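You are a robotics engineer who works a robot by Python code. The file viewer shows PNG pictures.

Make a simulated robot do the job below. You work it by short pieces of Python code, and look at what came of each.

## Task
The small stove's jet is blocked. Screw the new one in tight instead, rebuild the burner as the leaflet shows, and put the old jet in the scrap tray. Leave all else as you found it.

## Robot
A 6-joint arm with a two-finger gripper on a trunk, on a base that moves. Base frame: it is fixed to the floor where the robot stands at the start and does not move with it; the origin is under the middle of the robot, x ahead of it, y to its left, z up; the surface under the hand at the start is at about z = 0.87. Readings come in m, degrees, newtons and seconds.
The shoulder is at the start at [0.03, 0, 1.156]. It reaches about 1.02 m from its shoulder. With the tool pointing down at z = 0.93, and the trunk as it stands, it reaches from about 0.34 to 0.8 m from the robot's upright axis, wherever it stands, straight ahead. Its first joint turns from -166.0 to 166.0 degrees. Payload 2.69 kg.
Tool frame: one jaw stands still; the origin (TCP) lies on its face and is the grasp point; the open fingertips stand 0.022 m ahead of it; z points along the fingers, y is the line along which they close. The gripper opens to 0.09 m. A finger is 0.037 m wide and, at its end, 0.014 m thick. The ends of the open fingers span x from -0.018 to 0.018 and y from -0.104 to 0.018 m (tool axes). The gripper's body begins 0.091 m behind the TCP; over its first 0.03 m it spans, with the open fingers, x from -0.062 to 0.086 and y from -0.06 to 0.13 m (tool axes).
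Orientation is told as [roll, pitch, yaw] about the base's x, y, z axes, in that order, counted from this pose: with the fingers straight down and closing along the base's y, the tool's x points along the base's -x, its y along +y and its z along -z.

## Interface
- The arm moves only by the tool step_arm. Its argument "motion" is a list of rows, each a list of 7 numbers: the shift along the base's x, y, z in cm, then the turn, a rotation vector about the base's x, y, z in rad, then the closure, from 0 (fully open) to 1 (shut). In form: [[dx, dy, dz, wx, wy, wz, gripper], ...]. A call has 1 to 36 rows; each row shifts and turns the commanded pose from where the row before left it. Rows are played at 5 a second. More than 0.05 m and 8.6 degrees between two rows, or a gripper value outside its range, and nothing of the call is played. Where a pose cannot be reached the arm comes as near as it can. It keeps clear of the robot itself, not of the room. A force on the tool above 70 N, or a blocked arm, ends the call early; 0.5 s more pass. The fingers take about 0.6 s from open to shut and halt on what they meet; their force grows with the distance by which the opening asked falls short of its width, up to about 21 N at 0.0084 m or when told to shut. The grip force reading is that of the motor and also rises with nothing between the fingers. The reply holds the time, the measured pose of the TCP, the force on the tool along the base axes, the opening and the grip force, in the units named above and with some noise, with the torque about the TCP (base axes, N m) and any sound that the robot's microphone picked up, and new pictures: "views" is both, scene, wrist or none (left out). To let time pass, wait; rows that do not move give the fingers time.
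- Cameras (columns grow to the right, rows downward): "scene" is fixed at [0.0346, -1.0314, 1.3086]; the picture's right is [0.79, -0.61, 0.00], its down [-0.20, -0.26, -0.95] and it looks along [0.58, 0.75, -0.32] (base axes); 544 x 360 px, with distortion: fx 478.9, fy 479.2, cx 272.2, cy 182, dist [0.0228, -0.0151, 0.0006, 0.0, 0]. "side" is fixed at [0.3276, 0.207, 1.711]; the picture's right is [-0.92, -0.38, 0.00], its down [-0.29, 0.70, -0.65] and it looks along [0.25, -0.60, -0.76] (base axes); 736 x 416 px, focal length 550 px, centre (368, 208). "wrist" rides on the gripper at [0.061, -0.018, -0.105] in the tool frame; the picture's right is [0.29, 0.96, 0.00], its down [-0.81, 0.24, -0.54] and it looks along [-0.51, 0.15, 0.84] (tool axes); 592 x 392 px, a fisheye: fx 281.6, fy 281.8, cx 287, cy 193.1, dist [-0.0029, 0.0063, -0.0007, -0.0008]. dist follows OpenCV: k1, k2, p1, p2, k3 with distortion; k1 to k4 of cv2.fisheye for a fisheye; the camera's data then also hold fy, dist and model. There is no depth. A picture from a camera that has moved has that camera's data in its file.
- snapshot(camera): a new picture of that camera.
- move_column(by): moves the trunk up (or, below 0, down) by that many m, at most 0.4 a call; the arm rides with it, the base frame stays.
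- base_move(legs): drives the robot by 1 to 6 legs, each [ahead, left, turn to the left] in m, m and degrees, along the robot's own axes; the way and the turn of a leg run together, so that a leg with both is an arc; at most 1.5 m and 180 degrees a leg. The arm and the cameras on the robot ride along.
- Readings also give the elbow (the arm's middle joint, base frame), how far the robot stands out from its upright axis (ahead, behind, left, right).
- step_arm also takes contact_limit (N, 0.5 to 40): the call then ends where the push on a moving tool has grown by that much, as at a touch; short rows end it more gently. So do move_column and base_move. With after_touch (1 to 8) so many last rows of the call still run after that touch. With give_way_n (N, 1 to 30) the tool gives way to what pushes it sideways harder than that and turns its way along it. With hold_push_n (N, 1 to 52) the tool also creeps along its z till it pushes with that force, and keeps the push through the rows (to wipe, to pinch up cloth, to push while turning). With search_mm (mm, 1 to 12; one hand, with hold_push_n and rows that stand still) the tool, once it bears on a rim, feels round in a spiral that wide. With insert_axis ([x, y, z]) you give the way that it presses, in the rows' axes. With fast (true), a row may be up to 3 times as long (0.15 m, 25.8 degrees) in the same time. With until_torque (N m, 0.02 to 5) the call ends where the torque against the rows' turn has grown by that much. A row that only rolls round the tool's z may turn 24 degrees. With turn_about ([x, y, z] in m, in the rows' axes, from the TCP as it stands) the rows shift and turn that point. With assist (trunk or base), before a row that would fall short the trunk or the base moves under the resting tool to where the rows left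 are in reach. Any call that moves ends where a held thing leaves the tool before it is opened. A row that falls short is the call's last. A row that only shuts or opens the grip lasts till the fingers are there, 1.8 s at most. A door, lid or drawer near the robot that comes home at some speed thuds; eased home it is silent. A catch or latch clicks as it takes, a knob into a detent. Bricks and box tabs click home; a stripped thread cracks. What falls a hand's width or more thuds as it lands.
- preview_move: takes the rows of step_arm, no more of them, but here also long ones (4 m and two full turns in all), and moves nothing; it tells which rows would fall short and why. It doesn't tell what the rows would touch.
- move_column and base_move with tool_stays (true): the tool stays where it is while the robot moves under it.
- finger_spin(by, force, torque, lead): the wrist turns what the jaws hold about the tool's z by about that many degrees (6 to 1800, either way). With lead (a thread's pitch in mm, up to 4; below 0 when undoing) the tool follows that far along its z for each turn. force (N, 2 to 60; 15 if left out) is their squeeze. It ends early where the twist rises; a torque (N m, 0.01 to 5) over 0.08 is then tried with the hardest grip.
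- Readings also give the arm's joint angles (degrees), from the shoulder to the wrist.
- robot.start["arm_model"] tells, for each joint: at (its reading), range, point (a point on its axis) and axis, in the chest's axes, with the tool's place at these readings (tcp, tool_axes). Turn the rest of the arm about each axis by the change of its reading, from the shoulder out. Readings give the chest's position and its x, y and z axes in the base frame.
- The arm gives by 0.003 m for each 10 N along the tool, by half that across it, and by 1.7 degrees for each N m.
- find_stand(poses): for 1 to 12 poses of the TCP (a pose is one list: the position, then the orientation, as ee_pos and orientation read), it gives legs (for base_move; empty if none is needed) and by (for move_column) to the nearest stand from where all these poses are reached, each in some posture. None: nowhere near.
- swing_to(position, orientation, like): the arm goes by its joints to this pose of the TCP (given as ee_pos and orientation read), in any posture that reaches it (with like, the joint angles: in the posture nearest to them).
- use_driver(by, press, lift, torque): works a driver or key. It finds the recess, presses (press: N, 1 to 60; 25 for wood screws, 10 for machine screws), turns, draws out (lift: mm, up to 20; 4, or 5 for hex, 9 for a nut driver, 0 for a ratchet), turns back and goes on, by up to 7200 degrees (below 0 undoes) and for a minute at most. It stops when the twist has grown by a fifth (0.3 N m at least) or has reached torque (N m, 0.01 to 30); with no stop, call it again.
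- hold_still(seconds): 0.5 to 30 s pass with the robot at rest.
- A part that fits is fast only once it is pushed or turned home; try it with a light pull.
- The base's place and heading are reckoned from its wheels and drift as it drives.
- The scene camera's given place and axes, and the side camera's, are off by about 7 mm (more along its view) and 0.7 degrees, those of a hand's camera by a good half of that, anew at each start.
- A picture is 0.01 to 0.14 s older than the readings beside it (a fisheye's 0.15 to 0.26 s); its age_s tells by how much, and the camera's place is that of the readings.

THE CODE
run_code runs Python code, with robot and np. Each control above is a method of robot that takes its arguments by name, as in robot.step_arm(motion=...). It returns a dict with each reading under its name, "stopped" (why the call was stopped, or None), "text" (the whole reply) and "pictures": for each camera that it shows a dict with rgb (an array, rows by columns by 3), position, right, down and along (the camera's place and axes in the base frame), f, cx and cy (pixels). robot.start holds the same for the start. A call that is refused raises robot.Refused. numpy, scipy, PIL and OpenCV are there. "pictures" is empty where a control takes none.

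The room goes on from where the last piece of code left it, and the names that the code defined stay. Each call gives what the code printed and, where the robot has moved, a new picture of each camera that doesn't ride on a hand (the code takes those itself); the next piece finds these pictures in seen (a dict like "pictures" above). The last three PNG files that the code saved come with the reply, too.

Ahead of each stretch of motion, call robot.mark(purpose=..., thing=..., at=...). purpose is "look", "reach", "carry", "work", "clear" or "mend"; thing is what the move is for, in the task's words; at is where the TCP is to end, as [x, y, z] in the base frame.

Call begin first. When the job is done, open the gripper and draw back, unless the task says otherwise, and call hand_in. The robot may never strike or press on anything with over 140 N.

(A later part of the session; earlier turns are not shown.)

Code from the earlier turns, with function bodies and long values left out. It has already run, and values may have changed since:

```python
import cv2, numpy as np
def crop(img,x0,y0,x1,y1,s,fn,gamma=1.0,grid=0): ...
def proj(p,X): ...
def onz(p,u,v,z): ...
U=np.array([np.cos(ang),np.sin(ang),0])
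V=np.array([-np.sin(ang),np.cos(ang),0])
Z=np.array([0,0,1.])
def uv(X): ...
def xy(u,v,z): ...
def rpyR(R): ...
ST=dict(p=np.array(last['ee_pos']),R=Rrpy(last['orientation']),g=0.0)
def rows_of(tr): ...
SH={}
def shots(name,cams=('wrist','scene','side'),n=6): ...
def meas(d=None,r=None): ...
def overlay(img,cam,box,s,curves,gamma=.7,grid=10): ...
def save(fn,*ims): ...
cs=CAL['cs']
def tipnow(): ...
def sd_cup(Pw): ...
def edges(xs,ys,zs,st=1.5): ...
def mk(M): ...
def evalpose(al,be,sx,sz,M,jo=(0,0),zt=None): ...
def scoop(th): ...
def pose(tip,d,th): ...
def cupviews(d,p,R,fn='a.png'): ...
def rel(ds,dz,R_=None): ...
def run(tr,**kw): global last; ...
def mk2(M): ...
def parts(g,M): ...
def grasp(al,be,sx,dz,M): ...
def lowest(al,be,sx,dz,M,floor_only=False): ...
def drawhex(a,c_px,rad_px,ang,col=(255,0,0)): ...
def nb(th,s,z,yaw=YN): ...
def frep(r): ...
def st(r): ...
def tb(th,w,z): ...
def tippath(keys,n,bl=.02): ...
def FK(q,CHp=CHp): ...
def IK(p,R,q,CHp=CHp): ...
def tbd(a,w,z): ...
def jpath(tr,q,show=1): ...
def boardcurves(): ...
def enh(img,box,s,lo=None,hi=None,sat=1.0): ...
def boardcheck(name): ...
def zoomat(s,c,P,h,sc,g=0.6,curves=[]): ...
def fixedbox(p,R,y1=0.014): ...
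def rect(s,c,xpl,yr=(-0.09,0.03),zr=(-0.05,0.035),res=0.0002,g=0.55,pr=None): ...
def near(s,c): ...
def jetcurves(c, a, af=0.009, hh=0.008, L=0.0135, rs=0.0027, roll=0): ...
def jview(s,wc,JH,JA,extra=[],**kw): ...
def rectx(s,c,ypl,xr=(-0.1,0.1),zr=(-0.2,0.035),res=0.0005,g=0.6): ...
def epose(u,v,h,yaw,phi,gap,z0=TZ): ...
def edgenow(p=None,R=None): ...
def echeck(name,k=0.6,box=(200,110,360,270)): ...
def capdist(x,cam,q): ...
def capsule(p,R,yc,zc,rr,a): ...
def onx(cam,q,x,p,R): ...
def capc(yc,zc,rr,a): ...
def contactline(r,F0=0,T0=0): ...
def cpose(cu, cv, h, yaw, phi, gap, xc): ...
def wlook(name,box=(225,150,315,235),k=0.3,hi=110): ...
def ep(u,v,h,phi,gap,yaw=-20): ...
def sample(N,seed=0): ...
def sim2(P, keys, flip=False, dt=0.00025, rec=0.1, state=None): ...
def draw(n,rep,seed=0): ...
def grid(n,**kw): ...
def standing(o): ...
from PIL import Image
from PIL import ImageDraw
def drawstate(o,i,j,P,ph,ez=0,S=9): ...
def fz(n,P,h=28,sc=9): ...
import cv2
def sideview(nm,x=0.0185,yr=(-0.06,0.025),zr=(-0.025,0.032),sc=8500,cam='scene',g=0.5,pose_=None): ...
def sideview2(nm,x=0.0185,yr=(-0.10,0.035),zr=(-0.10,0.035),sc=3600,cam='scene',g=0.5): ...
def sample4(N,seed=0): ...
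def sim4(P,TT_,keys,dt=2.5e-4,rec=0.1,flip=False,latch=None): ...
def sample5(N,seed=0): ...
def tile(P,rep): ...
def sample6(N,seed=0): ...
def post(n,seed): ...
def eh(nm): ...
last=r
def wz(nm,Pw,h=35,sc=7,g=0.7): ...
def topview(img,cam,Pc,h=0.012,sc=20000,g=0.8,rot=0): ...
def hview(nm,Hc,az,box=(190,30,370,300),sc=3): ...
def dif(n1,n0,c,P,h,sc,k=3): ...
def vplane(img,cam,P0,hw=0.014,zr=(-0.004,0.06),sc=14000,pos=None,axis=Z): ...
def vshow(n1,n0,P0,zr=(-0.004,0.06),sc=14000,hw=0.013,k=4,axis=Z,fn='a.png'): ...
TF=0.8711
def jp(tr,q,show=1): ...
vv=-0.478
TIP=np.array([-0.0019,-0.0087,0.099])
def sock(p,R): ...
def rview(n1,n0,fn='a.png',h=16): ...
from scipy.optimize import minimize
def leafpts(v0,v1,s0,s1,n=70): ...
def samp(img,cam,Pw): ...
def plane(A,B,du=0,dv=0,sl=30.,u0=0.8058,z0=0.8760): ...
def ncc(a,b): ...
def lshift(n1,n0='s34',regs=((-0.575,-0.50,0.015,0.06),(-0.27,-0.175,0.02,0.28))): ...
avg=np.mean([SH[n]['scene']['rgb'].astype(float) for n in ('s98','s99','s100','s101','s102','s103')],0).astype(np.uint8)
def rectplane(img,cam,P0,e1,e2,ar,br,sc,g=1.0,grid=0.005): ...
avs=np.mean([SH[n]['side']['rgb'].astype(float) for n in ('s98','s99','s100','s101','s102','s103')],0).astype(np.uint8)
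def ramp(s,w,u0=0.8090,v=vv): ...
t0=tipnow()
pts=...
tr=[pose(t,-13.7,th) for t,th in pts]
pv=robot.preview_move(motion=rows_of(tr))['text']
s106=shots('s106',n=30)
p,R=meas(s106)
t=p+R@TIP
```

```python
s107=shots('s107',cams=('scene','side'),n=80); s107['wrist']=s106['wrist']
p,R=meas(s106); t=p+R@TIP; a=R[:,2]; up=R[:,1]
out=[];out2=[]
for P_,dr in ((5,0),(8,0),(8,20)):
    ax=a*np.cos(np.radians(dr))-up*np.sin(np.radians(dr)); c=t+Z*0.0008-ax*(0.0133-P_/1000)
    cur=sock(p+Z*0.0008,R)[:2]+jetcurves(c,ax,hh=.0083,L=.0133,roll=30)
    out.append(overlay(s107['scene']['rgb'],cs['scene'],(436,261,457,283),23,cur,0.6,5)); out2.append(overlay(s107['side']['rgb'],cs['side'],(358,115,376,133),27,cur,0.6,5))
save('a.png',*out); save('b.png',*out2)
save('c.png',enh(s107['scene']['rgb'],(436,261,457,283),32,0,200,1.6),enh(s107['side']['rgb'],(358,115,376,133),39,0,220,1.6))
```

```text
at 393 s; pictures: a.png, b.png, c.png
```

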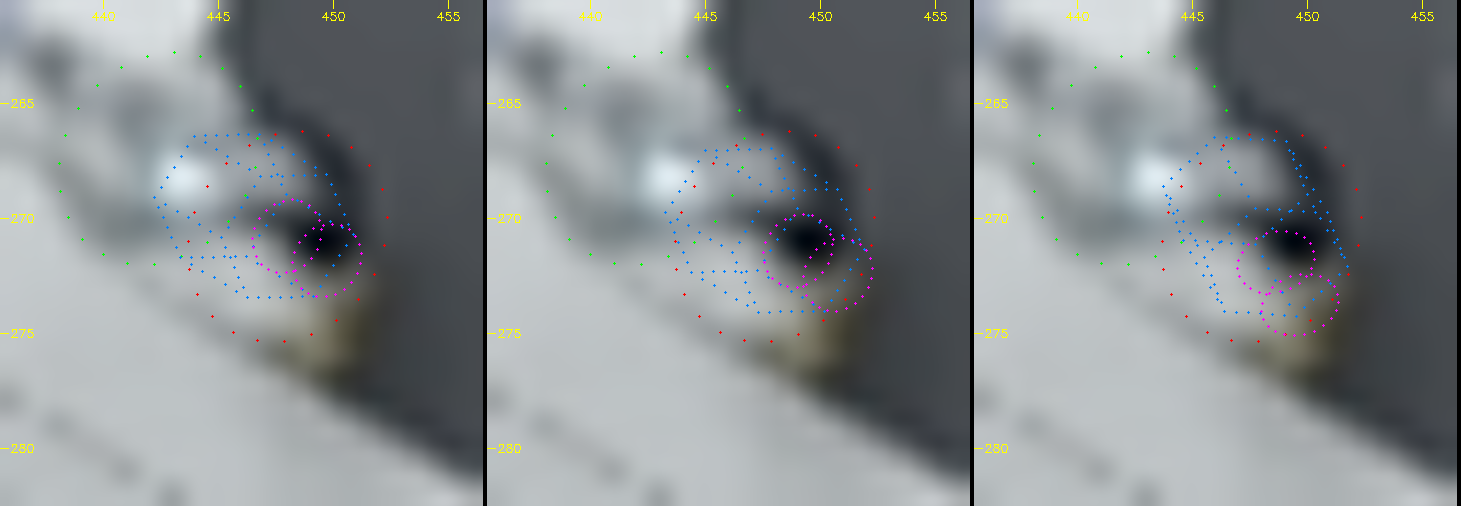

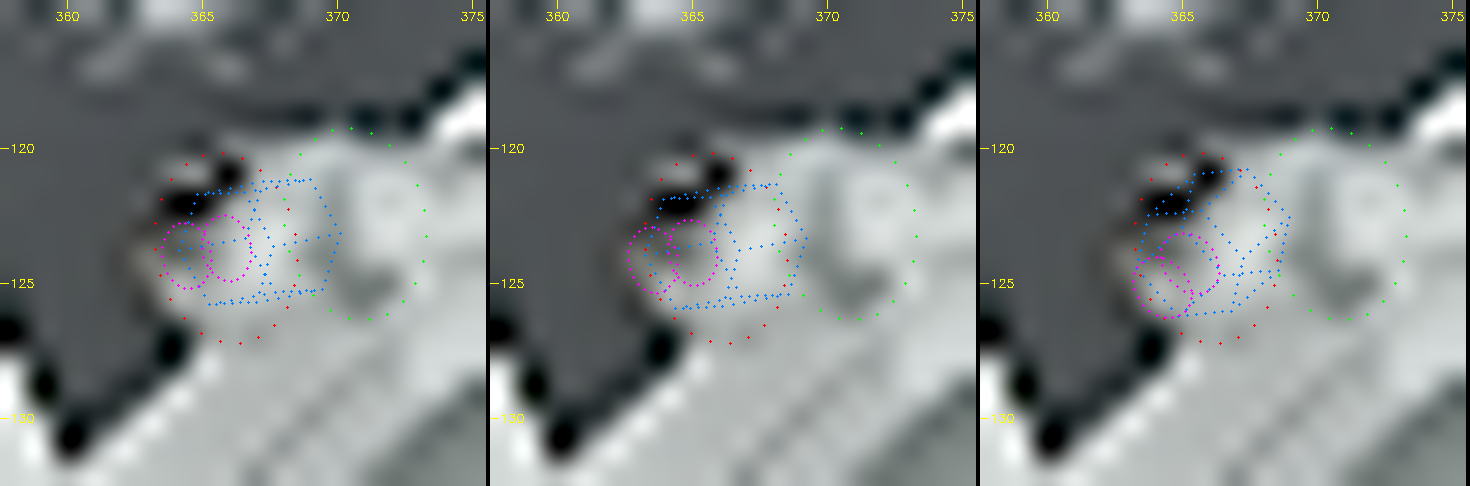

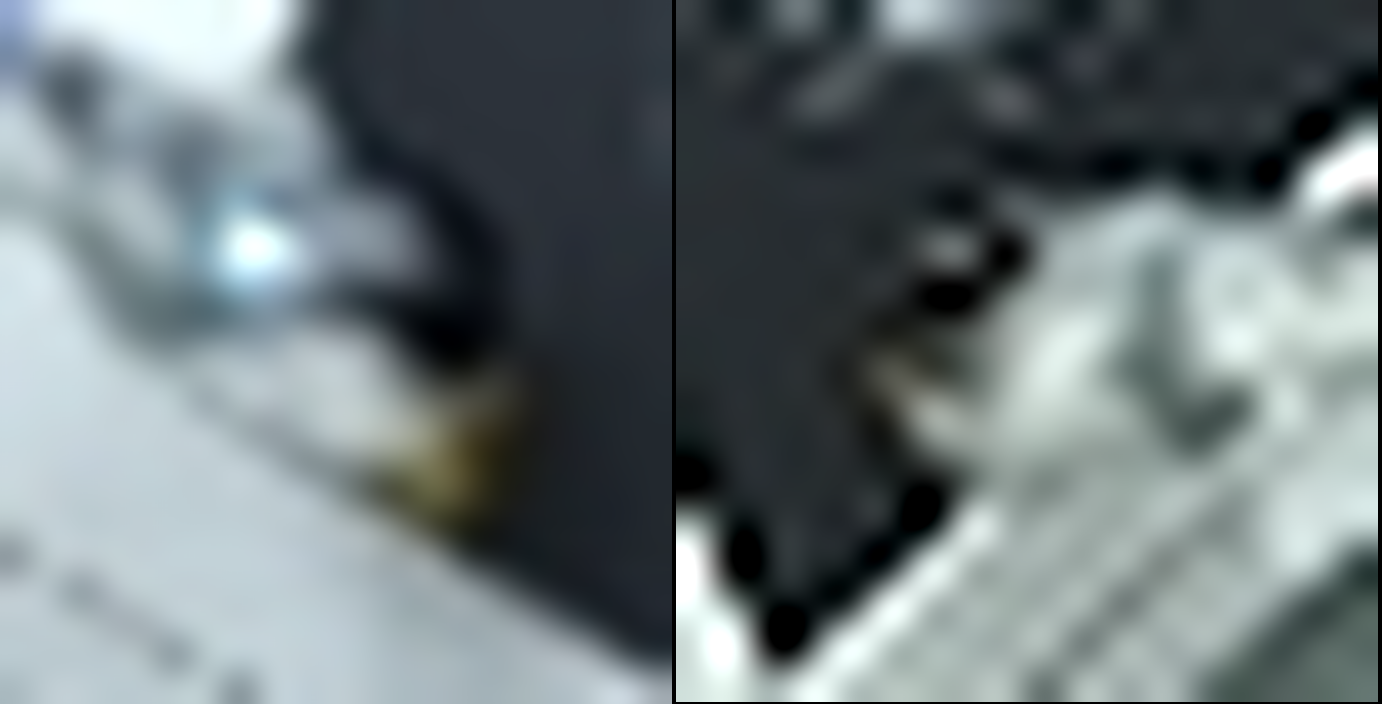

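```python
def leafbg(c,nref,box,du,dv=0):
    x0,y0,x1,y1=box; X,Y_=np.meshgrid(np.arange(x0,x1),np.arange(y0,y1)); pos=np.array(SH['s107'][c]['position'])
    out=np.zeros((*X.shape,2),np.float32); n_=-U*.866+Z*.5; P0=xy(0.8042+du,0,0.876)
    for i in range(X.shape[0]):
        for j in range(X.shape[1]):
            A=onz(cs[c],X[i,j],Y_[i,j],0.95); B=onz(cs[c],X[i,j],Y_[i,j],0.85); k=(P0-A)@n_/((B-A)@n_); Pq=A+k*(B-A)-U*du-V*dv
            out[i,j]=proj(cs[c],Pq)[0]
    return cv2.remap(nref.astype(np.float32),out[...,0],out[...,1],cv2.INTER_CUBIC)
ims=[]
for c,ref,box,sc in (('scene',avg,(432,256,468,292),19),('side',avs,(352,110,382,140),23)):
    im=s107[c]['rgb'][box[1]:box[3],box[0]:box[2]].astype(np.float32); best=None
    msk=np.ones(im.shape[:2],bool)
    if c=='scene': msk[:24,:22]=False
    else: msk[7:19,9:]=False; msk[:,27:]=False
    for du in (0.0066,0.0072,0.0078):
        for dv in (-0.0005,0.0005,0.0015):
            b=leafbg(c,ref,box,du,dv); ra=im[msk].mean(0)/b[msk].mean(0); e=np.abs(im-b*ra)[msk].mean()
            if best is None or e<best[0]: best=(e,du,dv,b*ra)
    print(c,best[:3]); full=np.full_like(s107[c]['rgb'],128); full[box[1]:box[3],box[0]:box[2]]=np.clip(128+2.5*(im-best[3]),0,255)
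    ims.append(overlay(full,cs[c],box,sc,sock(p+Z*0.0008,R)[:2],1,5))
save('a.png',*ims)
np.set_printoptions(linewidth=200)
im=s107['scene']['rgb'].astype(int)
print(np.arange(444,456)); 
for y in range(270,281): print(y,im[y,444:456].mean(1).astype(int),(im[y,444:456,0]-im[y,444:456,2]))
```

```text
scene (np.float32(9.843966), 0.0072, -0.0005)
side (np.float32(13.350334), 0.0066, -0.0005)
[444 445 446 447 448 449 450 451 452 453 454 455]
270 [117  96  68  41  25  17  12  18  35  35  35  35] [-20 -15 -10  -8  -6  -5  -5  -5  -6  -6  -6  -7]
271 [121 130 118  93  36   3   2  15  29  32  33  34] [-14 -10  -8  -7  -5  -4  -3  -4  -5  -6  -6  -6]
272 [146 153 158 136  81  31  17  32  27  27  30  32] [-10  -8  -8  -7  -5  -2   1   0  -2  -4  -6  -6]
273 [148 149 158 149 117  79  58  45  27  24  28  31] [-9 -8 -7 -6 -3  2  5  5  2 -3 -5 -6]
274 [125 134 152 148 133 102  56  32  21  24  28  31] [-9 -9 -7 -3  2  9 13 10  2 -3 -6 -6]
275 [139 115 111 101  94  85  51  23  21  25  27  30] [-10  -8  -7  -1   8  16  18   9   1  -4  -5  -6]
276 [156 147 117  79  57  65  46  24  21  24  27  29] [-10 -10  -7  -1   9  15  14   6  -1  -5  -6  -6]
277 [157 153 145 130  95  56  24  17  22  24  27  29] [-10 -10  -8  -5   1   6   5   0  -4  -5  -6  -6]
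278 [161 156 147 138 126 114  59  31  22  23  26  30] [-11 -11 -10  -8  -6  -4  -4  -4  -6  -5  -5  -6]
279 [160 157 151 142 131 130 124  92  54  31  24  28] [-11 -10 -10 -10 -10  -8  -7  -7  -6  -6  -6  -7]
280 [162 161 158 148 136 132 131 129 116  83  49  28] [-10 -11 -11 -10 -10  -9  -9  -8  -8  -8  -7  -6]
at 393 s; pictures: a.png
```

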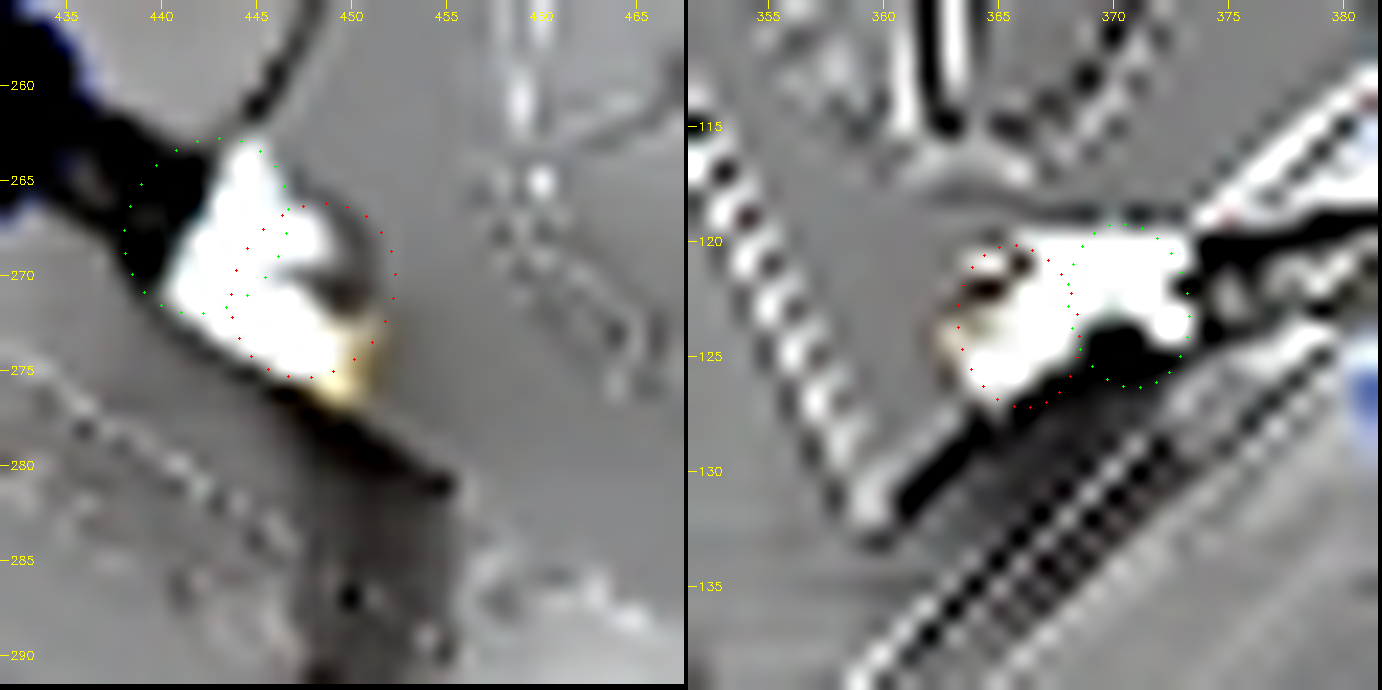

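```python
p0=ST['p'].copy(); R_=ST['R'].copy(); d=U*0.0020-Z*0.0043
tr=[(p0+d*x,R_,1.0) for x in (0.2,0.45,0.7,0.9,1.0)]
r=run(tr,contact_limit=3)
s108=shots('s108',n=60); p,R=meas(s108); t=p+R@TIP; print(uv(t),rpyR(R),uv(tipnow()))
lshift('s108')
def gold(nm,t,h=6):
    q=proj(cs['scene'],t)[0]; print('mouth px',q.round(1)); x0,y0=int(q[0])-3,int(q[1])-3; im=SH[nm]['scene']['rgb'].astype(int); print('   ',np.arange(x0,x0+11))
    for y in range(y0,y0+12): print(y,im[y,x0:x0+11].mean(1).astype(int),(im[y,x0:x0+11,0]-im[y,x0:x0+11,2]))
gold('s108',t)
save('a.png',enh(s107['scene']['rgb'],(436,261,459,284),30,0,200,1.6),enh(s108['scene']['rgb'],(436,261,459,284),30,0,200,1.6))
save('b.png',enh(s107['side']['rgb'],(356,115,376,135),35,0,220,1.6),enh(s108['side']['rgb'],(356,115,376,135),35,0,220,1.6))
```

```text
t 394.3 pos [0.6118, -0.6376, 0.963] ori [54.7, 0.1, -103.8] F [0.7, 0.4, 0.2] T [0.01, -0.01, -0.01] gap 0.0171 gf 20.9 J [47.1, 49.3, 0.0, 96.4, 117.7, 30.7, -52.5] stop None
   > joints allow a turn about the tool's z of: [220.0, -120.0]
   cmd [ 0.6124 -0.6393  0.9641] [  54.6    0.  -103.7] err mm [-0.6494  1.7412 -1.0704]
[ 0.8206 -0.4773  0.8996] [  54.6689   -0.0272 -103.7601] [ 0.8221 -0.478   0.8996]
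s108 (-0.575, -0.5, 0.015, 0.06) [('scene', np.float64(11.9), np.float32(0.993)), ('side', np.float64(10.8), np.float32(0.985))]
s108 (-0.27, -0.175, 0.02, 0.28) [('scene', np.float64(3.2), np.float32(0.574)), ('side', np.float64(3.3), np.float32(0.963))]
mouth px [448.  273.1]
    [445 446 447 448 449 450 451 452 453 454 455]
270 [141  88  47  29  11   3  15  36  36  36  37] [-14  -9  -7  -5  -4  -4  -5  -6  -7  -7  -6]
271 [103  61  19   2   1   1  10  34  35  35  36] [-11  -6  -5  -4  -3  -3  -4  -6  -7  -7  -6]
272 [111  89  57  28  18   1   5  27  31  33  34] [-9 -6 -4 -4 -3 -2 -4 -5 -5 -6 -7]
273 [145 136 119  99  80  34  17  23  27  30  33] [-9 -7 -6 -5 -4 -3 -2 -3 -4 -5 -6]
274 [159 157 146 139 123  89  59  31  23  27  32] [-9 -8 -7 -6 -3 -1  0  0 -3 -5 -6]
275 [144 142 148 149 135  94  45  22  22  26  31] [-9 -8 -6 -3  1  5  5  1 -3 -5 -6]
276 [141 137 138 120 112  68  29  17  22  25  30] [-10  -8  -4   3  10  12   9   3  -2  -5  -5]
277 [142 140 131  87  77  63  42  20  18  23  29] [-10  -8  -3   7  15  16   9   2  -3  -5  -6]
278 [150 147 139 113  94  88  85  54  28  22  27] [-10  -9  -4   4   9   9   3  -3  -5  -6  -6]
279 [152 149 144 137 131 111 105 103  80  53  33] [-10  -9  -8  -4  -1  -1  -4  -7  -7  -7  -7]
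280 [156 152 145 139 134 122 112 114 118 114  88] [-10 -10  -9  -9  -8  -8  -8  -9  -8  -8  -8]
281 [156 154 149 142 137 127 120 123 127 134 146] [-10 -10 -10 -10 -10 -10  -9  -9  -9 -10  -9]
at 394 s; pictures: scene, side, a.png, b.png
```

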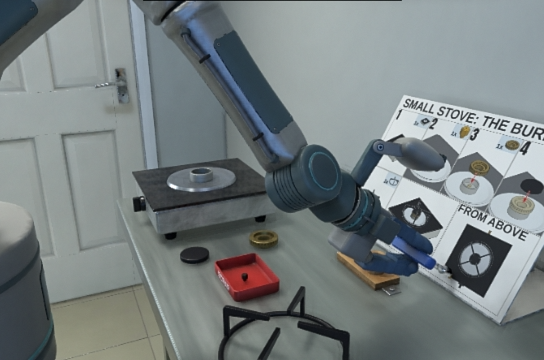

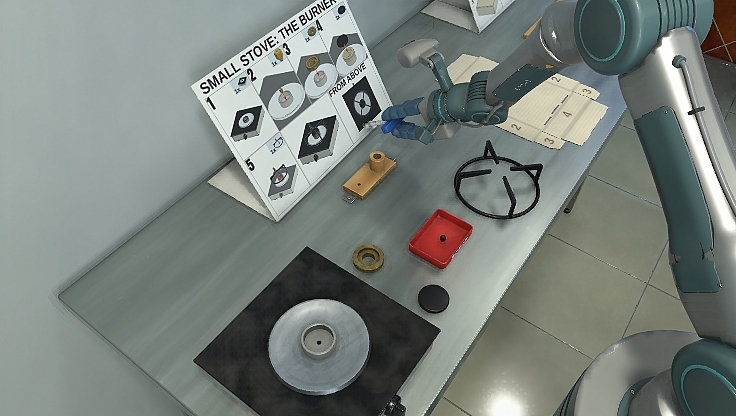

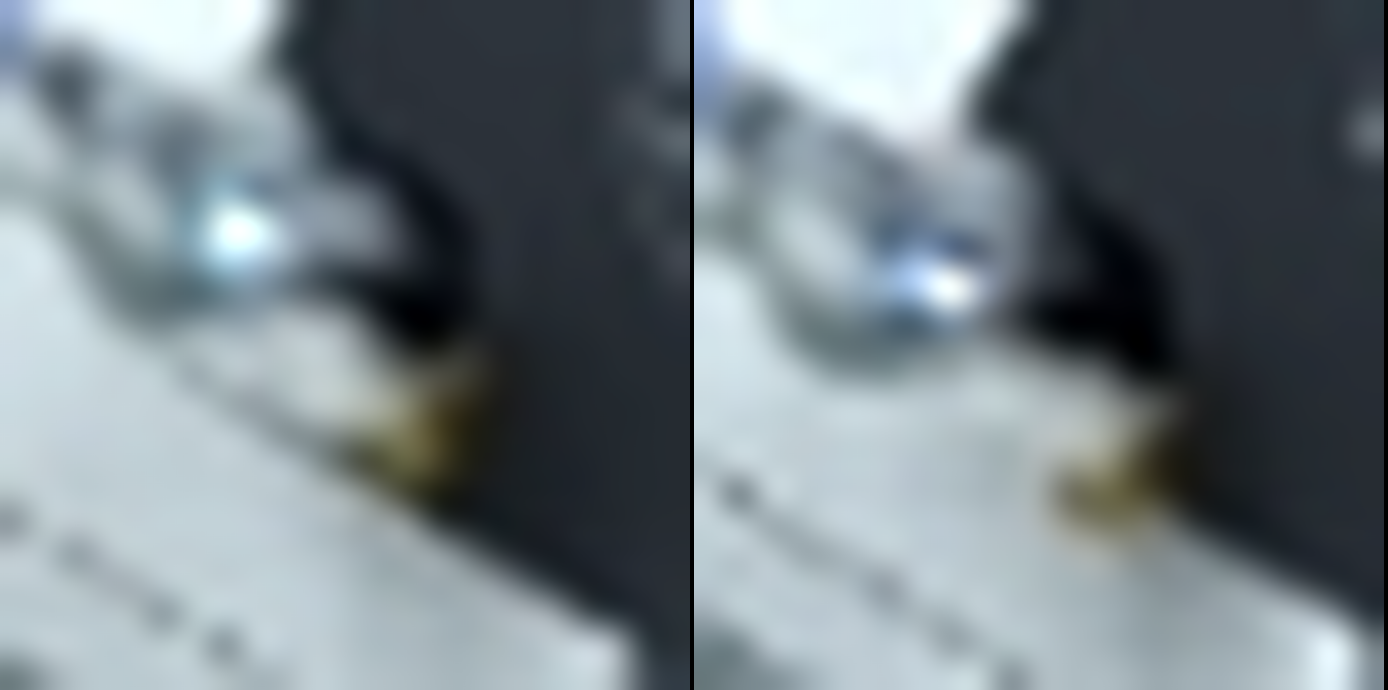

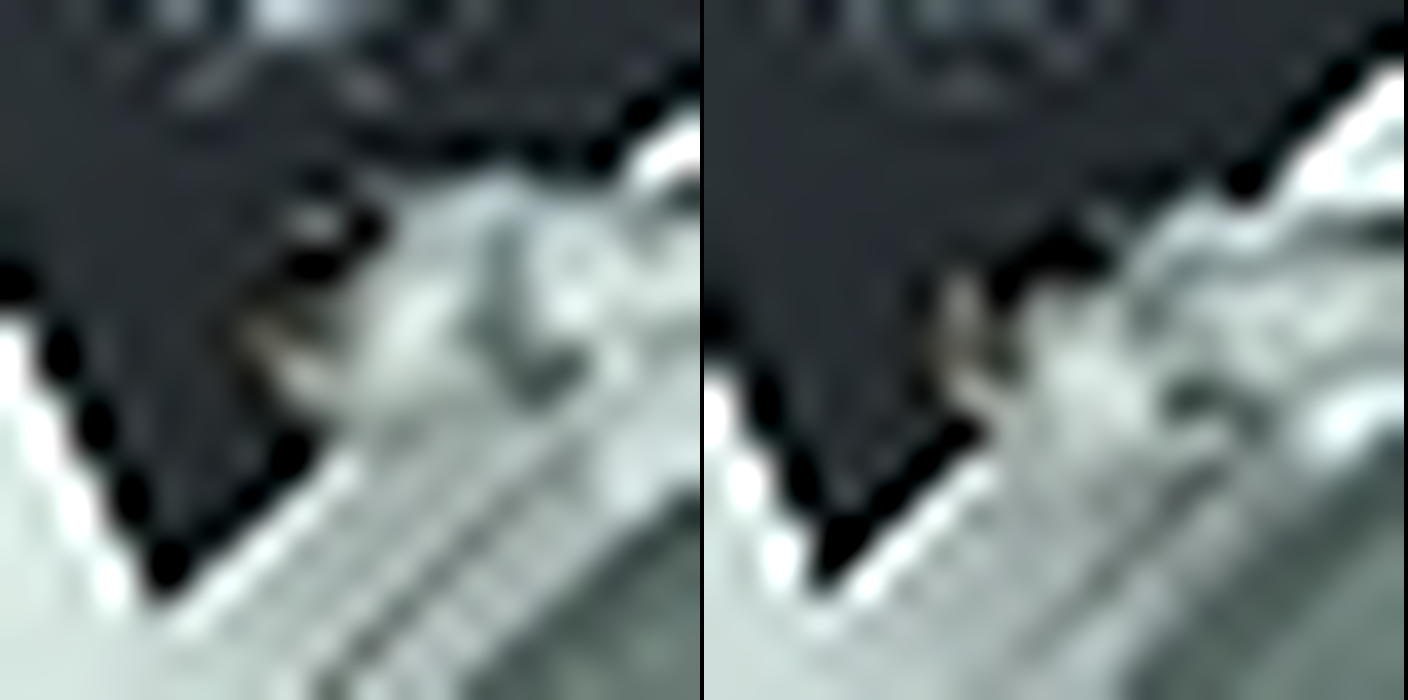

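```python
import inspect, time
d=shots('s109',n=24)
p,R=meas(d); t=p+R@TIP; print(uv(t),rpyR(R))
save('a.png',SH['s109']['scene']['rgb'],SH['s109']['side']['rgb'])
save('b.png',zoomat('s109','scene',t,16,22,0.9,sock(p,R)),zoomat('s109','side',t,12,29,0.9,sock(p,R)))
save('c.png',cv2.resize(SH['s109']['wrist']['rgb'],None,fx=2,fy=2,interpolation=cv2.INTER_CUBIC))
```

```text
[ 0.8206 -0.4773  0.8996] [  54.6689   -0.0272 -103.7601]
at 394 s; pictures: a.png, b.png, c.png
```

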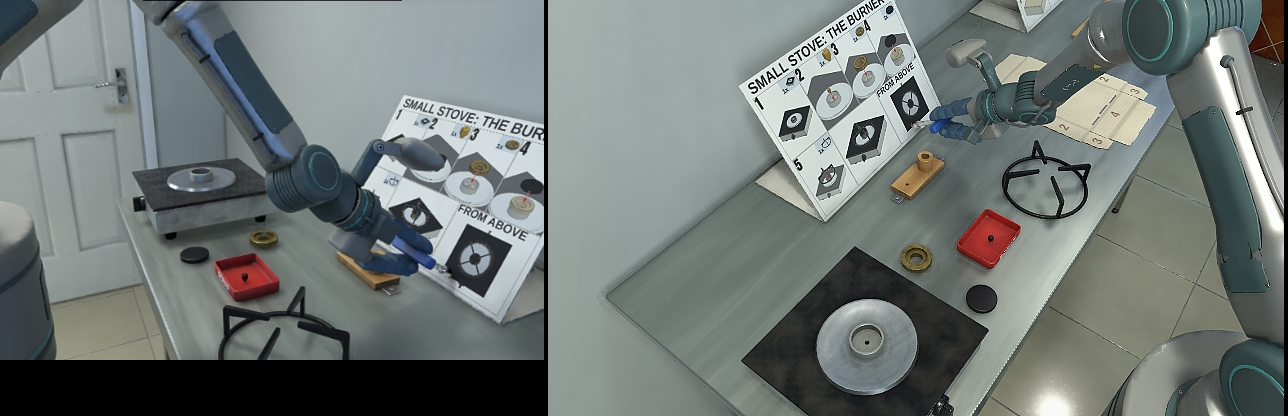

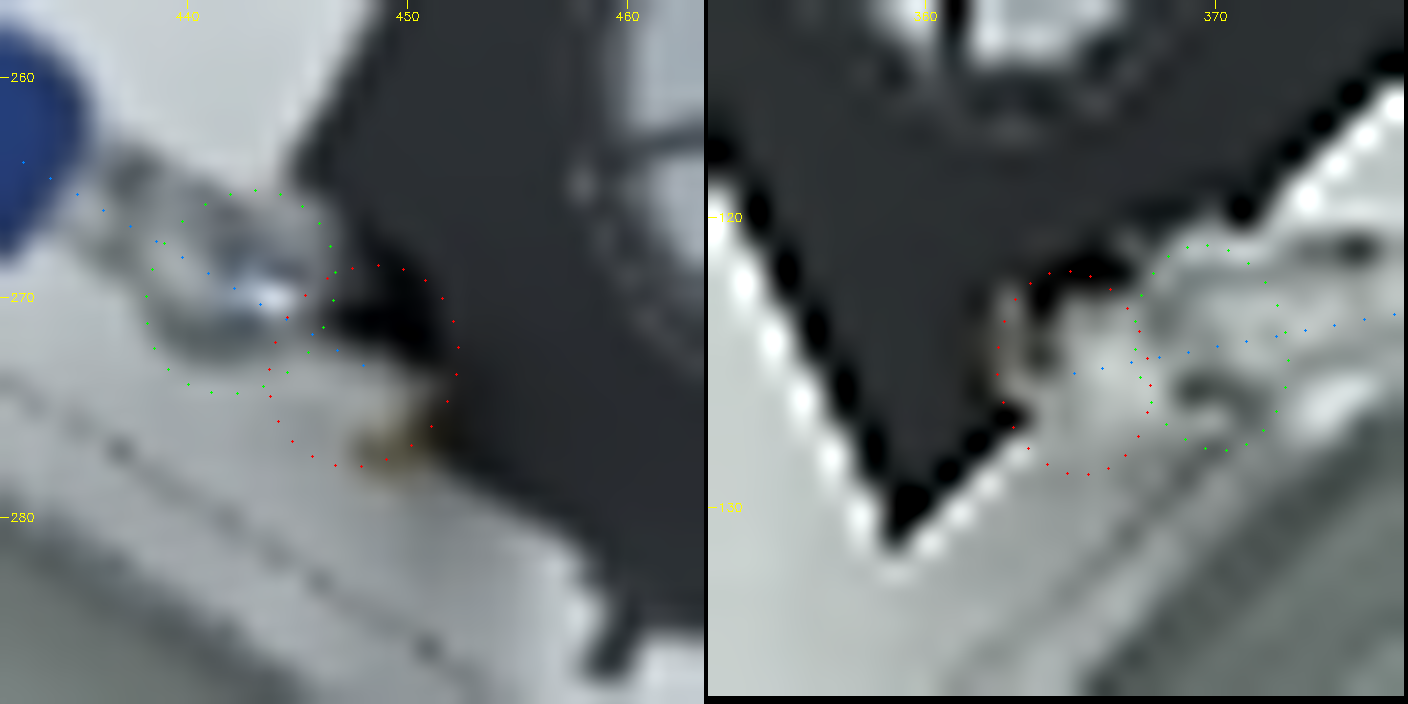

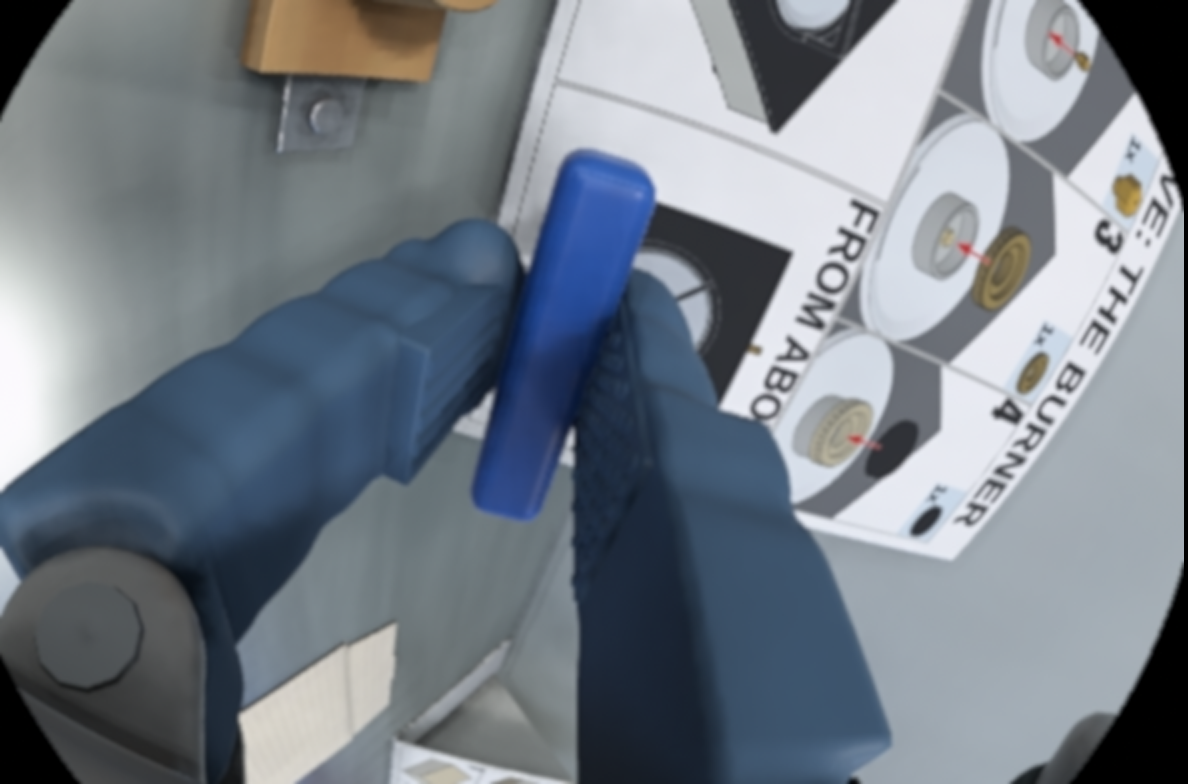

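```python
ims=[];ims2=[];ims3=[]
for nm in ['s101','s102','s103','s104','s105','s106','s107','s109']:
    if nm not in SH or 'wrist' not in SH[nm]: print(nm,'no'); continue
    p,R=meas(SH[nm]); t=p+R@TIP
    print(nm,SH[nm]['r']['t'],uv(t).round(4),rpyR(R).round(1),SH[nm]['r']['wrist_force'])
    a=zoomat(nm,'scene',t,10,17,0.9,sock(p,R)); ims.append(a)
    im=SH[nm]['scene']['rgb'].astype(float); g=np.clip(80+4*(im[...,0]-im[...,2]),0,255).astype(np.uint8); g=np.dstack([g]*3)
    q=proj(cs['scene'],t)[0].astype(int); ims2.append(overlay(g,cs['scene'],(q[0]-10,q[1]-10,q[0]+10,q[1]+10),17,sock(p,R),1,5))
    ims3.append(zoomat(nm,'side',t,10,17,0.9,sock(p,R)))
def grid(ims,n=4):
    return np.vstack([np.hstack([np.pad(i,((0,4),(0,4),(0,0))) for i in ims[k:k+n]]) for k in range(0,len(ims),n)])
Image.fromarray(grid(ims)).save('a.png');Image.fromarray(grid(ims2)).save('b.png');Image.fromarray(grid(ims3)).save('c.png')
```

```text
s101 380.5 [ 0.7067 -0.4771  0.8852] [   0.2   -0.2 -106. ] [-0.2, -0.9, -1.2]
s102 381.6 [ 0.7036 -0.4774  0.8855] [   0.1   -0.2 -106. ] [-0.3, -0.4, 0.2]
s103 383.0 [ 0.7029 -0.4783  0.8771] [   0.1   -0.2 -106. ] [0.1, -0.9, -1.5]
s104 386.8 [ 0.7898 -0.4779  0.8772] [  35.    -0.1 -103.6] [-0.9, -0.5, -1.1]
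s105 389.6 [ 0.8025 -0.4767  0.8765] [  35.    -0.1 -103.6] [-0.7, -0.6, -0.7]
s106 393.1 [ 0.8191 -0.4781  0.9039] [  54.6   -0.  -103.8] [-0.1, 0.5, -0.6]
s107 393.1 [ 0.8191 -0.4781  0.9039] [  54.6   -0.  -103.8] [-0.1, 0.5, -0.6]
s109 394.3 [ 0.8206 -0.4773  0.8996] [  54.7   -0.  -103.8] [0.7, 0.4, 0.2]
at 394 s; pictures: a.png, b.png, c.png
```

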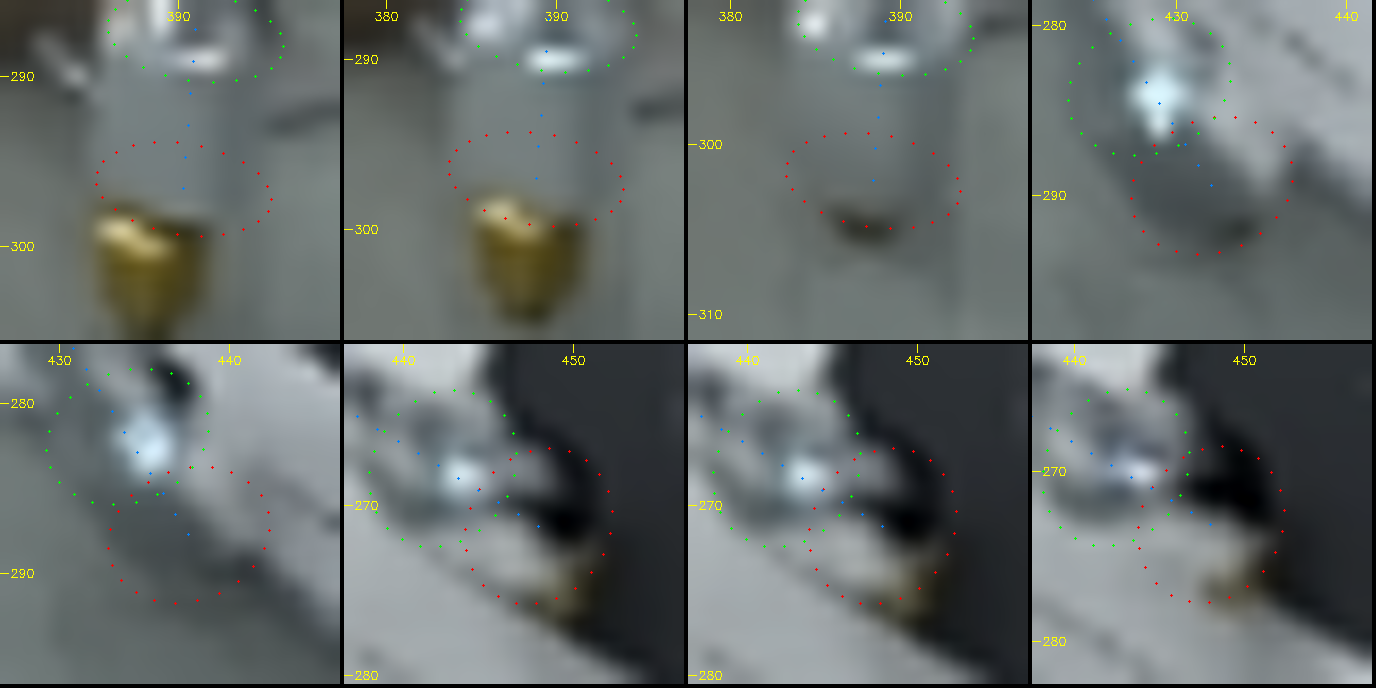

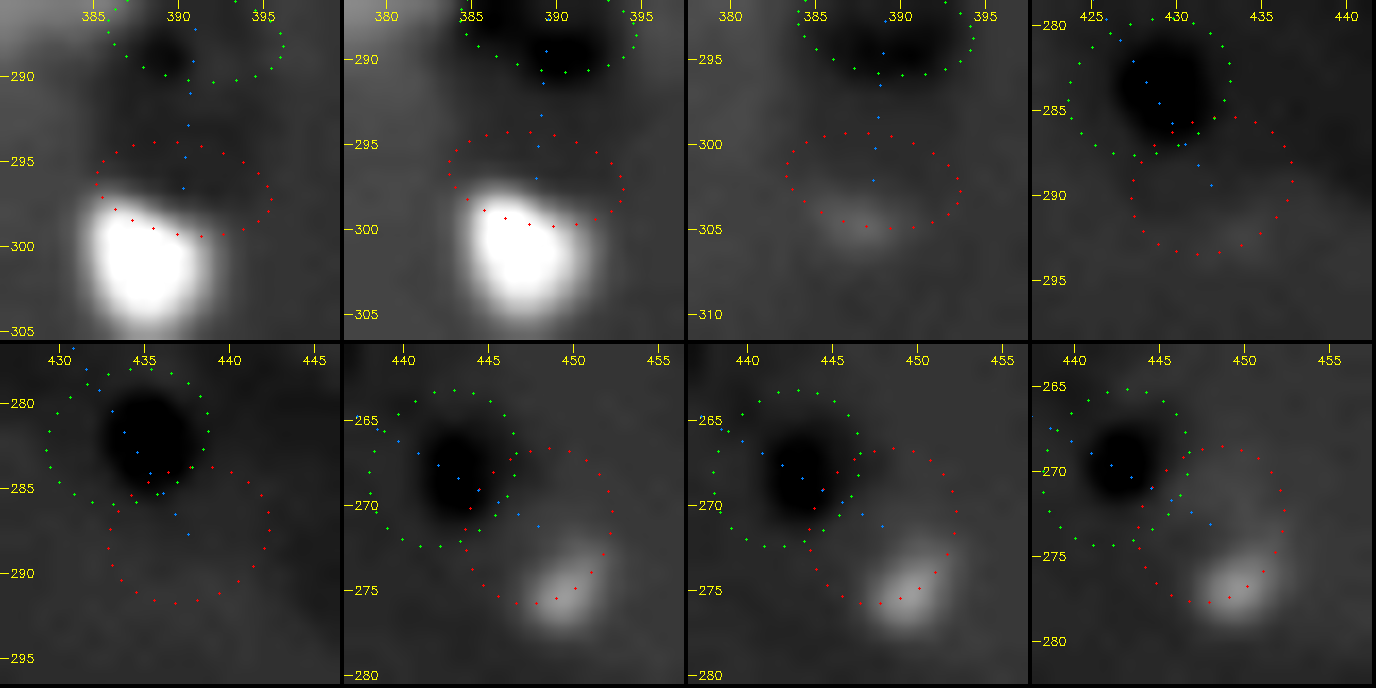

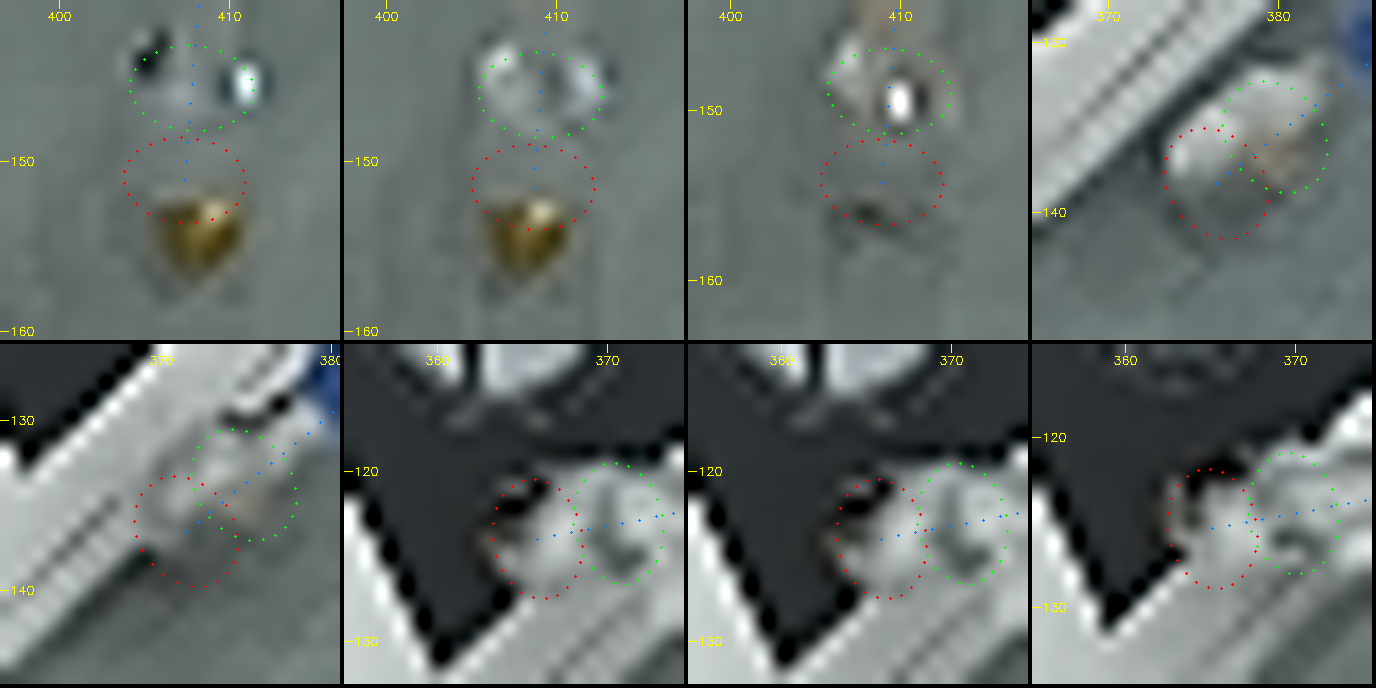

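```python
from scipy.ndimage import gaussian_filter
from scipy.optimize import least_squares
for nm in ['s101','s102','s103','s109']:
    p,R=meas(SH[nm]); t=p+R@TIP; q=proj(cs['scene'],t)[0]; x0,y0=int(q[0])-6,int(q[1])-2; im=SH[nm]['scene']['rgb'].astype(int)
    print(nm,q.round(1),np.arange(x0,x0+14))
    for y in range(y0,y0+12): print(y,' '.join('%3d'%a for a in im[y,x0:x0+14].mean(1)),' | ',' '.join('%3d'%a for a in (im[y,x0:x0+14,0]-im[y,x0:x0+14,2])))
nm='s109';p,R=meas(SH[nm]); t=p+R@TIP; q=proj(cs['side'],t)[0]; x0,y0=int(q[0])-7,int(q[1])-6; im=SH[nm]['side']['rgb'].astype(int)
print(nm,q.round(1),np.arange(x0,x0+14))
for y in range(y0,y0+13): print(y,' '.join('%3d'%a for a in im[y,x0:x0+14].mean(1)),' | ',' '.join('%3d'%a for a in (im[y,x0:x0+14,0]-im[y,x0:x0+14,2])))
```

```text
s101 [390.3 296.6] [384 385 386 387 388 389 390 391 392 393 394 395 396 397]
294  85 104 112 114 114 113 113 110 102  92  93  97 101 104  |   -4  -7 -10 -11 -12 -12 -11 -11 -11 -12 -11  -9  -8  -7
295  88 103 110 113 114 114 113 109 101  93  95 101 109 112  |   -4  -7  -8 -10 -11 -11 -11 -11 -11 -11 -11  -9  -8  -7
296  93  99 109 110 113 113 112 109 101  93  95 102 112 115  |   -3  -4  -4  -6  -9 -10 -12 -11 -11 -11 -10  -9  -7  -7
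297  97  92  97 101 108 111 112 109 100  92  95 105 114 115  |   -1   5  10   6   0  -5  -9  -9 -11 -10 -10  -8  -8  -7
298  97  88  82  75  83  98 108 107 100  95  98 106 110 113  |    3  16  31  33  23  11   3  -1  -5  -7  -8  -7  -7  -7
299  95 102 160 169  91  51  43  52  78  98  97 102 108 112  |    6  25  50  61  53  38  24  13   4  -3  -6  -7  -7  -7
300  95  88  87 118 142 109  55  48  77  97  97 101 108 112  |    6  26  54  71  71  59  43  27  11   0  -5  -6  -7  -7
301  97  89  66  64  74  66  50  51  80  95  96 100 107 109  |    5  23  47  64  68  60  47  31  13   1  -5  -7  -7  -7
302 100  92  67  62  63  51  47  54  81  95  95  99 107 108  |    3  18  39  53  57  52  42  29  12   0  -5  -7  -7  -7
303 101  93  68  62  64  50  47  56  81  92  92  98 106 107  |    1  12  30  42  47  43  34  21   8  -1  -5  -7  -7  -7
304 103  98  85  61  60  46  53  69  82  88  88  97 105 105  |   -2   5  18  30  36  33  23  11   2  -3  -6  -7  -7  -7
305 103  92  88  62  47  39  66  79  83  87  88  93 100 101  |   -3   0   6  16  20  18  11   2  -3  -5  -6  -7  -8  -8
s102 [388.8 297. ] [382 383 384 385 386 387 388 389 390 391 392 393 394 395]
295  94  90 104 111 114 115 114 114 110 101  92  95 100 105  |   -2  -4  -6  -8  -9  -9 -10  -9 -10 -10 -10  -9  -8  -6
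296 100  96 104 110 113 114 115 114 111 101  93  95 100 108  |   -3  -4  -6  -7  -7  -8  -9  -9  -9 -10  -9  -9  -7  -7
297 102 100 101 106 108 109 112 112 110 101  92  94 100 110  |   -2  -4  -4  -3   0  -1  -4  -7  -9  -9  -9  -9  -7  -7
298 103  99  97  93 100 111 104 107 107 100  91  95 105 111  |   -3  -2   0   8  18  20  13   3  -2  -5  -6  -7  -7  -6
299 104  98  95  99 142 160 104  94  90  82  90 101 101 109  |   -3  -1   4  19  40  49  40  25  14   6   0  -4  -6  -6
300 107 100  95  87  77 107 129  99  53  48  79  99  99 108  |   -3  -1   5  23  48  63  60  46  32  19   7  -1  -5  -5
301 106 102  99  88  61  60  69  60  45  47  79  97  98 108  |   -3  -2   4  22  45  60  62  53  41  26  12   1  -5  -6
302 107 103 101  92  65  61  62  49  44  51  81  97  97 106  |   -4  -2   3  18  37  52  54  50  40  27  12   0  -4  -6
303 108 103  97  92  68  61  63  48  45  54  82  93  93 105  |   -4  -3   1  13  29  42  47  42  33  21   8  -1  -4  -6
304 108 104  96  95  85  61  58  45  51  69  84  90  90 105  |   -4  -3  -1   6  18  31  35  32  23  12   3  -3  -6  -7
305 106 104  95  92  88  61  46  38  66  80  85  88  90 102  |   -3  -4  -3   1   8  17  21  18  10   3  -3  -5  -6  -6
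306 105 105  98  96  94  87  78  72  83  82  85  88  90 100  |   -3  -3  -4  -2   1   5   7   6   1  -3  -5  -6  -7  -6
s103 [388.4 302.1] [382 383 384 385 386 387 388 389 390 391 392 393 394 395]
300 102  98  97  99 101 103 105 105  98  89  87  93 105 104  |   -4  -6  -7  -8  -9  -9  -9  -9  -9  -9  -9  -8  -7  -7
301 104 101  96  96  97  98 100 101  95  87  85  92 104 105  |   -5  -6  -7  -7  -8  -8  -8  -9  -9  -9  -8  -8  -7  -7
302 104 104  98  94  95  96  96  95  91  84  83  92 105 104  |   -4  -5  -6  -5  -6  -7  -7  -7  -8  -9  -8  -8  -7  -6
303 103  99  96  90  93  93  92  90  85  81  82  97 104 104  |   -5  -4  -4  -3  -2  -3  -3  -5  -6  -7  -8  -7  -7  -7
304 104  97  94  90  70  63  74  74  72  79  83  87 102 106  |   -4  -4  -4  -1   1   2   2  -1  -3  -5  -7  -6  -7  -7
305 104 100  95  94  78  47  42  47  67  81  83  88 101 102  |   -4  -4  -4  -3   1   3   5   2  -2  -4  -6  -7  -7  -7
306 105 104  97  94  91  79  69  68  79  83  84  88 100 101  |   -5  -4  -5  -4  -2   0   0  -1  -4  -6  -7  -7  -8  -7
307 106 105  99  99  93  96  99  93  87  85  88  90 100 101  |   -5  -4  -6  -5  -5  -4  -4  -5  -6  -7  -7  -7  -8  -7
308 106 102  98 105 105 106 104 101 101  98  93  90 101 102  |   -5  -5  -6  -7  -6  -6  -7  -6  -7  -8  -8  -8  -8  -7
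309 106 101 100 106 107 108 107 106 106 104  99  93 103 103  |   -5  -6  -6  -7  -7  -8  -7  -7  -7  -8  -7  -8  -7  -7
310 108 104 101 107 107 107 107 107 107 107 104 101 109 106  |   -5  -6  -6  -7  -7  -8  -8  -7  -8  -7  -7  -8  -7  -7
311 109 107 104 107 107 107 106 107 108 108 109 106 114 111  |   -6  -6  -7  -7  -7  -7  -7  -8  -8  -7  -8  -7  -7  -7
s109 [448.  273.1] [442 443 444 445 446 447 448 449 450 451 452 453 454 455]
271  89  93 131 103  61  19   2   1   1  10  34  35  35  36  |  -21 -22 -18 -11  -6  -5  -4  -3  -3  -4  -6  -6  -6  -6
272  83  88 104 111  89  57  28  19   0   5  27  31  33  34  |  -14 -14 -11  -9  -6  -5  -4  -4  -2  -4  -5  -5  -6  -7
273 111 124 132 145 136 120  98  80  34  17  24  27  30  33  |  -11 -11 -10  -8  -7  -7  -6  -4  -2  -2  -2  -4  -6  -6
274 158 156 155 159 157 146 139 122  88  59  31  24  27  32  |  -11 -10  -9  -8  -9  -8  -6  -4  -1   0   0  -4  -5  -6
275 160 156 148 144 142 148 149 135  94  45  22  22  26  31  |  -11 -10 -10  -9  -8  -7  -4   1   5   5   1  -3  -5  -6
276 159 151 148 141 136 139 120 112  68  29  17  22  26  31  |  -11 -10 -10 -10  -8  -4   3  10  12   9   3  -2  -5  -6
277 158 152 148 142 140 131  88  78  63  42  20  18  24  30  |  -11 -11 -10 -10  -8  -3   7  14  16   9   1  -3  -6  -6
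278 162 158 156 150 147 139 113  93  89  85  54  29  22  27  |  -11 -11 -11 -10  -9  -4   4  10   9   3  -3  -6  -6  -7
279 156 158 157 152 148 144 138 131 111 105 103  80  53  33  |  -11 -11 -11 -11 -10  -8  -4  -1  -1  -4  -7  -7  -7  -7
280 127 155 158 156 152 145 139 134 123 113 114 118 114  88  |  -10 -11 -10 -10 -11  -9  -8  -8  -8  -8  -9  -8  -8  -8
281 139 141 140 156 154 149 142 137 127 120 123 127 134 146  |  -11 -10 -10 -10 -10 -10 -10 -10 -10  -9  -9  -9 -10  -9
282 157 154 131 141 149 151 145 140 129 123 127 130 135 149  |  -11 -10 -10 -10  -9 -10 -10 -11 -10 -10 -10 -10 -10 -10
s109 [365.1 125.4] [358 359 360 361 362 363 364 365 366 367 368 369 370 371]
119  40  40  39  39  39  37  37  36  37  36  33  29  27  18  |   -6  -6  -6  -6  -6  -5  -6  -5  -5  -6  -6  -6  -6  -7
120  40  39  39  39  37  37  36  38  36  29  18  38  81   1  |   -5  -6  -5  -6  -5  -5  -5  -5  -5  -6  -7  -7  -7  -2
121  39  39  38  38  38  36  42  31  17  73  68 166 173 190  |   -6  -6  -6  -6  -5  -5  -3  -4  -4  -5  -7  -9 -10  -9
122  39  39  38  36  34  36  12   0   0  24 134 119 124 136  |   -6  -6  -6  -5  -5  -2  -2   0   0  -5  -7 -10 -10 -10
123  39  39  38  34  27  98   0  87  88 124 103 120 163 176  |   -6  -6  -6  -5  -2   0   0  -2  -2  -5  -6  -8  -8  -8
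124  39  39  38  33  45  83  54 131 146 162 107 128 140 175  |   -5  -6  -6  -3   1   2   1  -2  -4  -5  -6  -6  -7  -6
125  38  39  38  34  38  93  49 131 193 188 161 137 120 163  |   -6  -6  -5  -3   2   4   0  -3  -5  -5  -6  -6  -6  -6
126  33  38  38  35  21 108 134 141 176 188 178  67  71  87  |   -5  -5  -5  -3   0   2  -1  -4  -5  -5  -5  -5  -5  -6
127  18  37  37  35  21   0 128 138 168 164 160 136 147  89  |   -6  -5  -5  -4  -3   0  -3  -4  -5  -5  -5  -5  -5  -7
128   3  33  37  25   5 182 160 148 148 134 120 108  82 121  |   -6  -5  -5  -5  -5  -5  -5  -5  -5  -5  -5  -5  -6  -6
129  59  18  24   4 199 157 139 133 140 116 119  81 129 114  |   -6  -5  -6  -6  -5  -6  -5  -6  -5  -5  -5  -5  -5  -6
130 217   0   2 209 173 155 146 142 146 129  99 121 130 105  |   -6   0  -4  -6  -6  -6  -6  -6  -6  -5  -5  -6  -6  -6
131 208  31 206 175 158 153 148 145 144  98 138 119 106  75  |   -6  -6  -5  -6  -6  -6  -6  -6  -6  -5  -5  -6  -6  -6
at 394 s; pictures: none, as the robot has not moved
```

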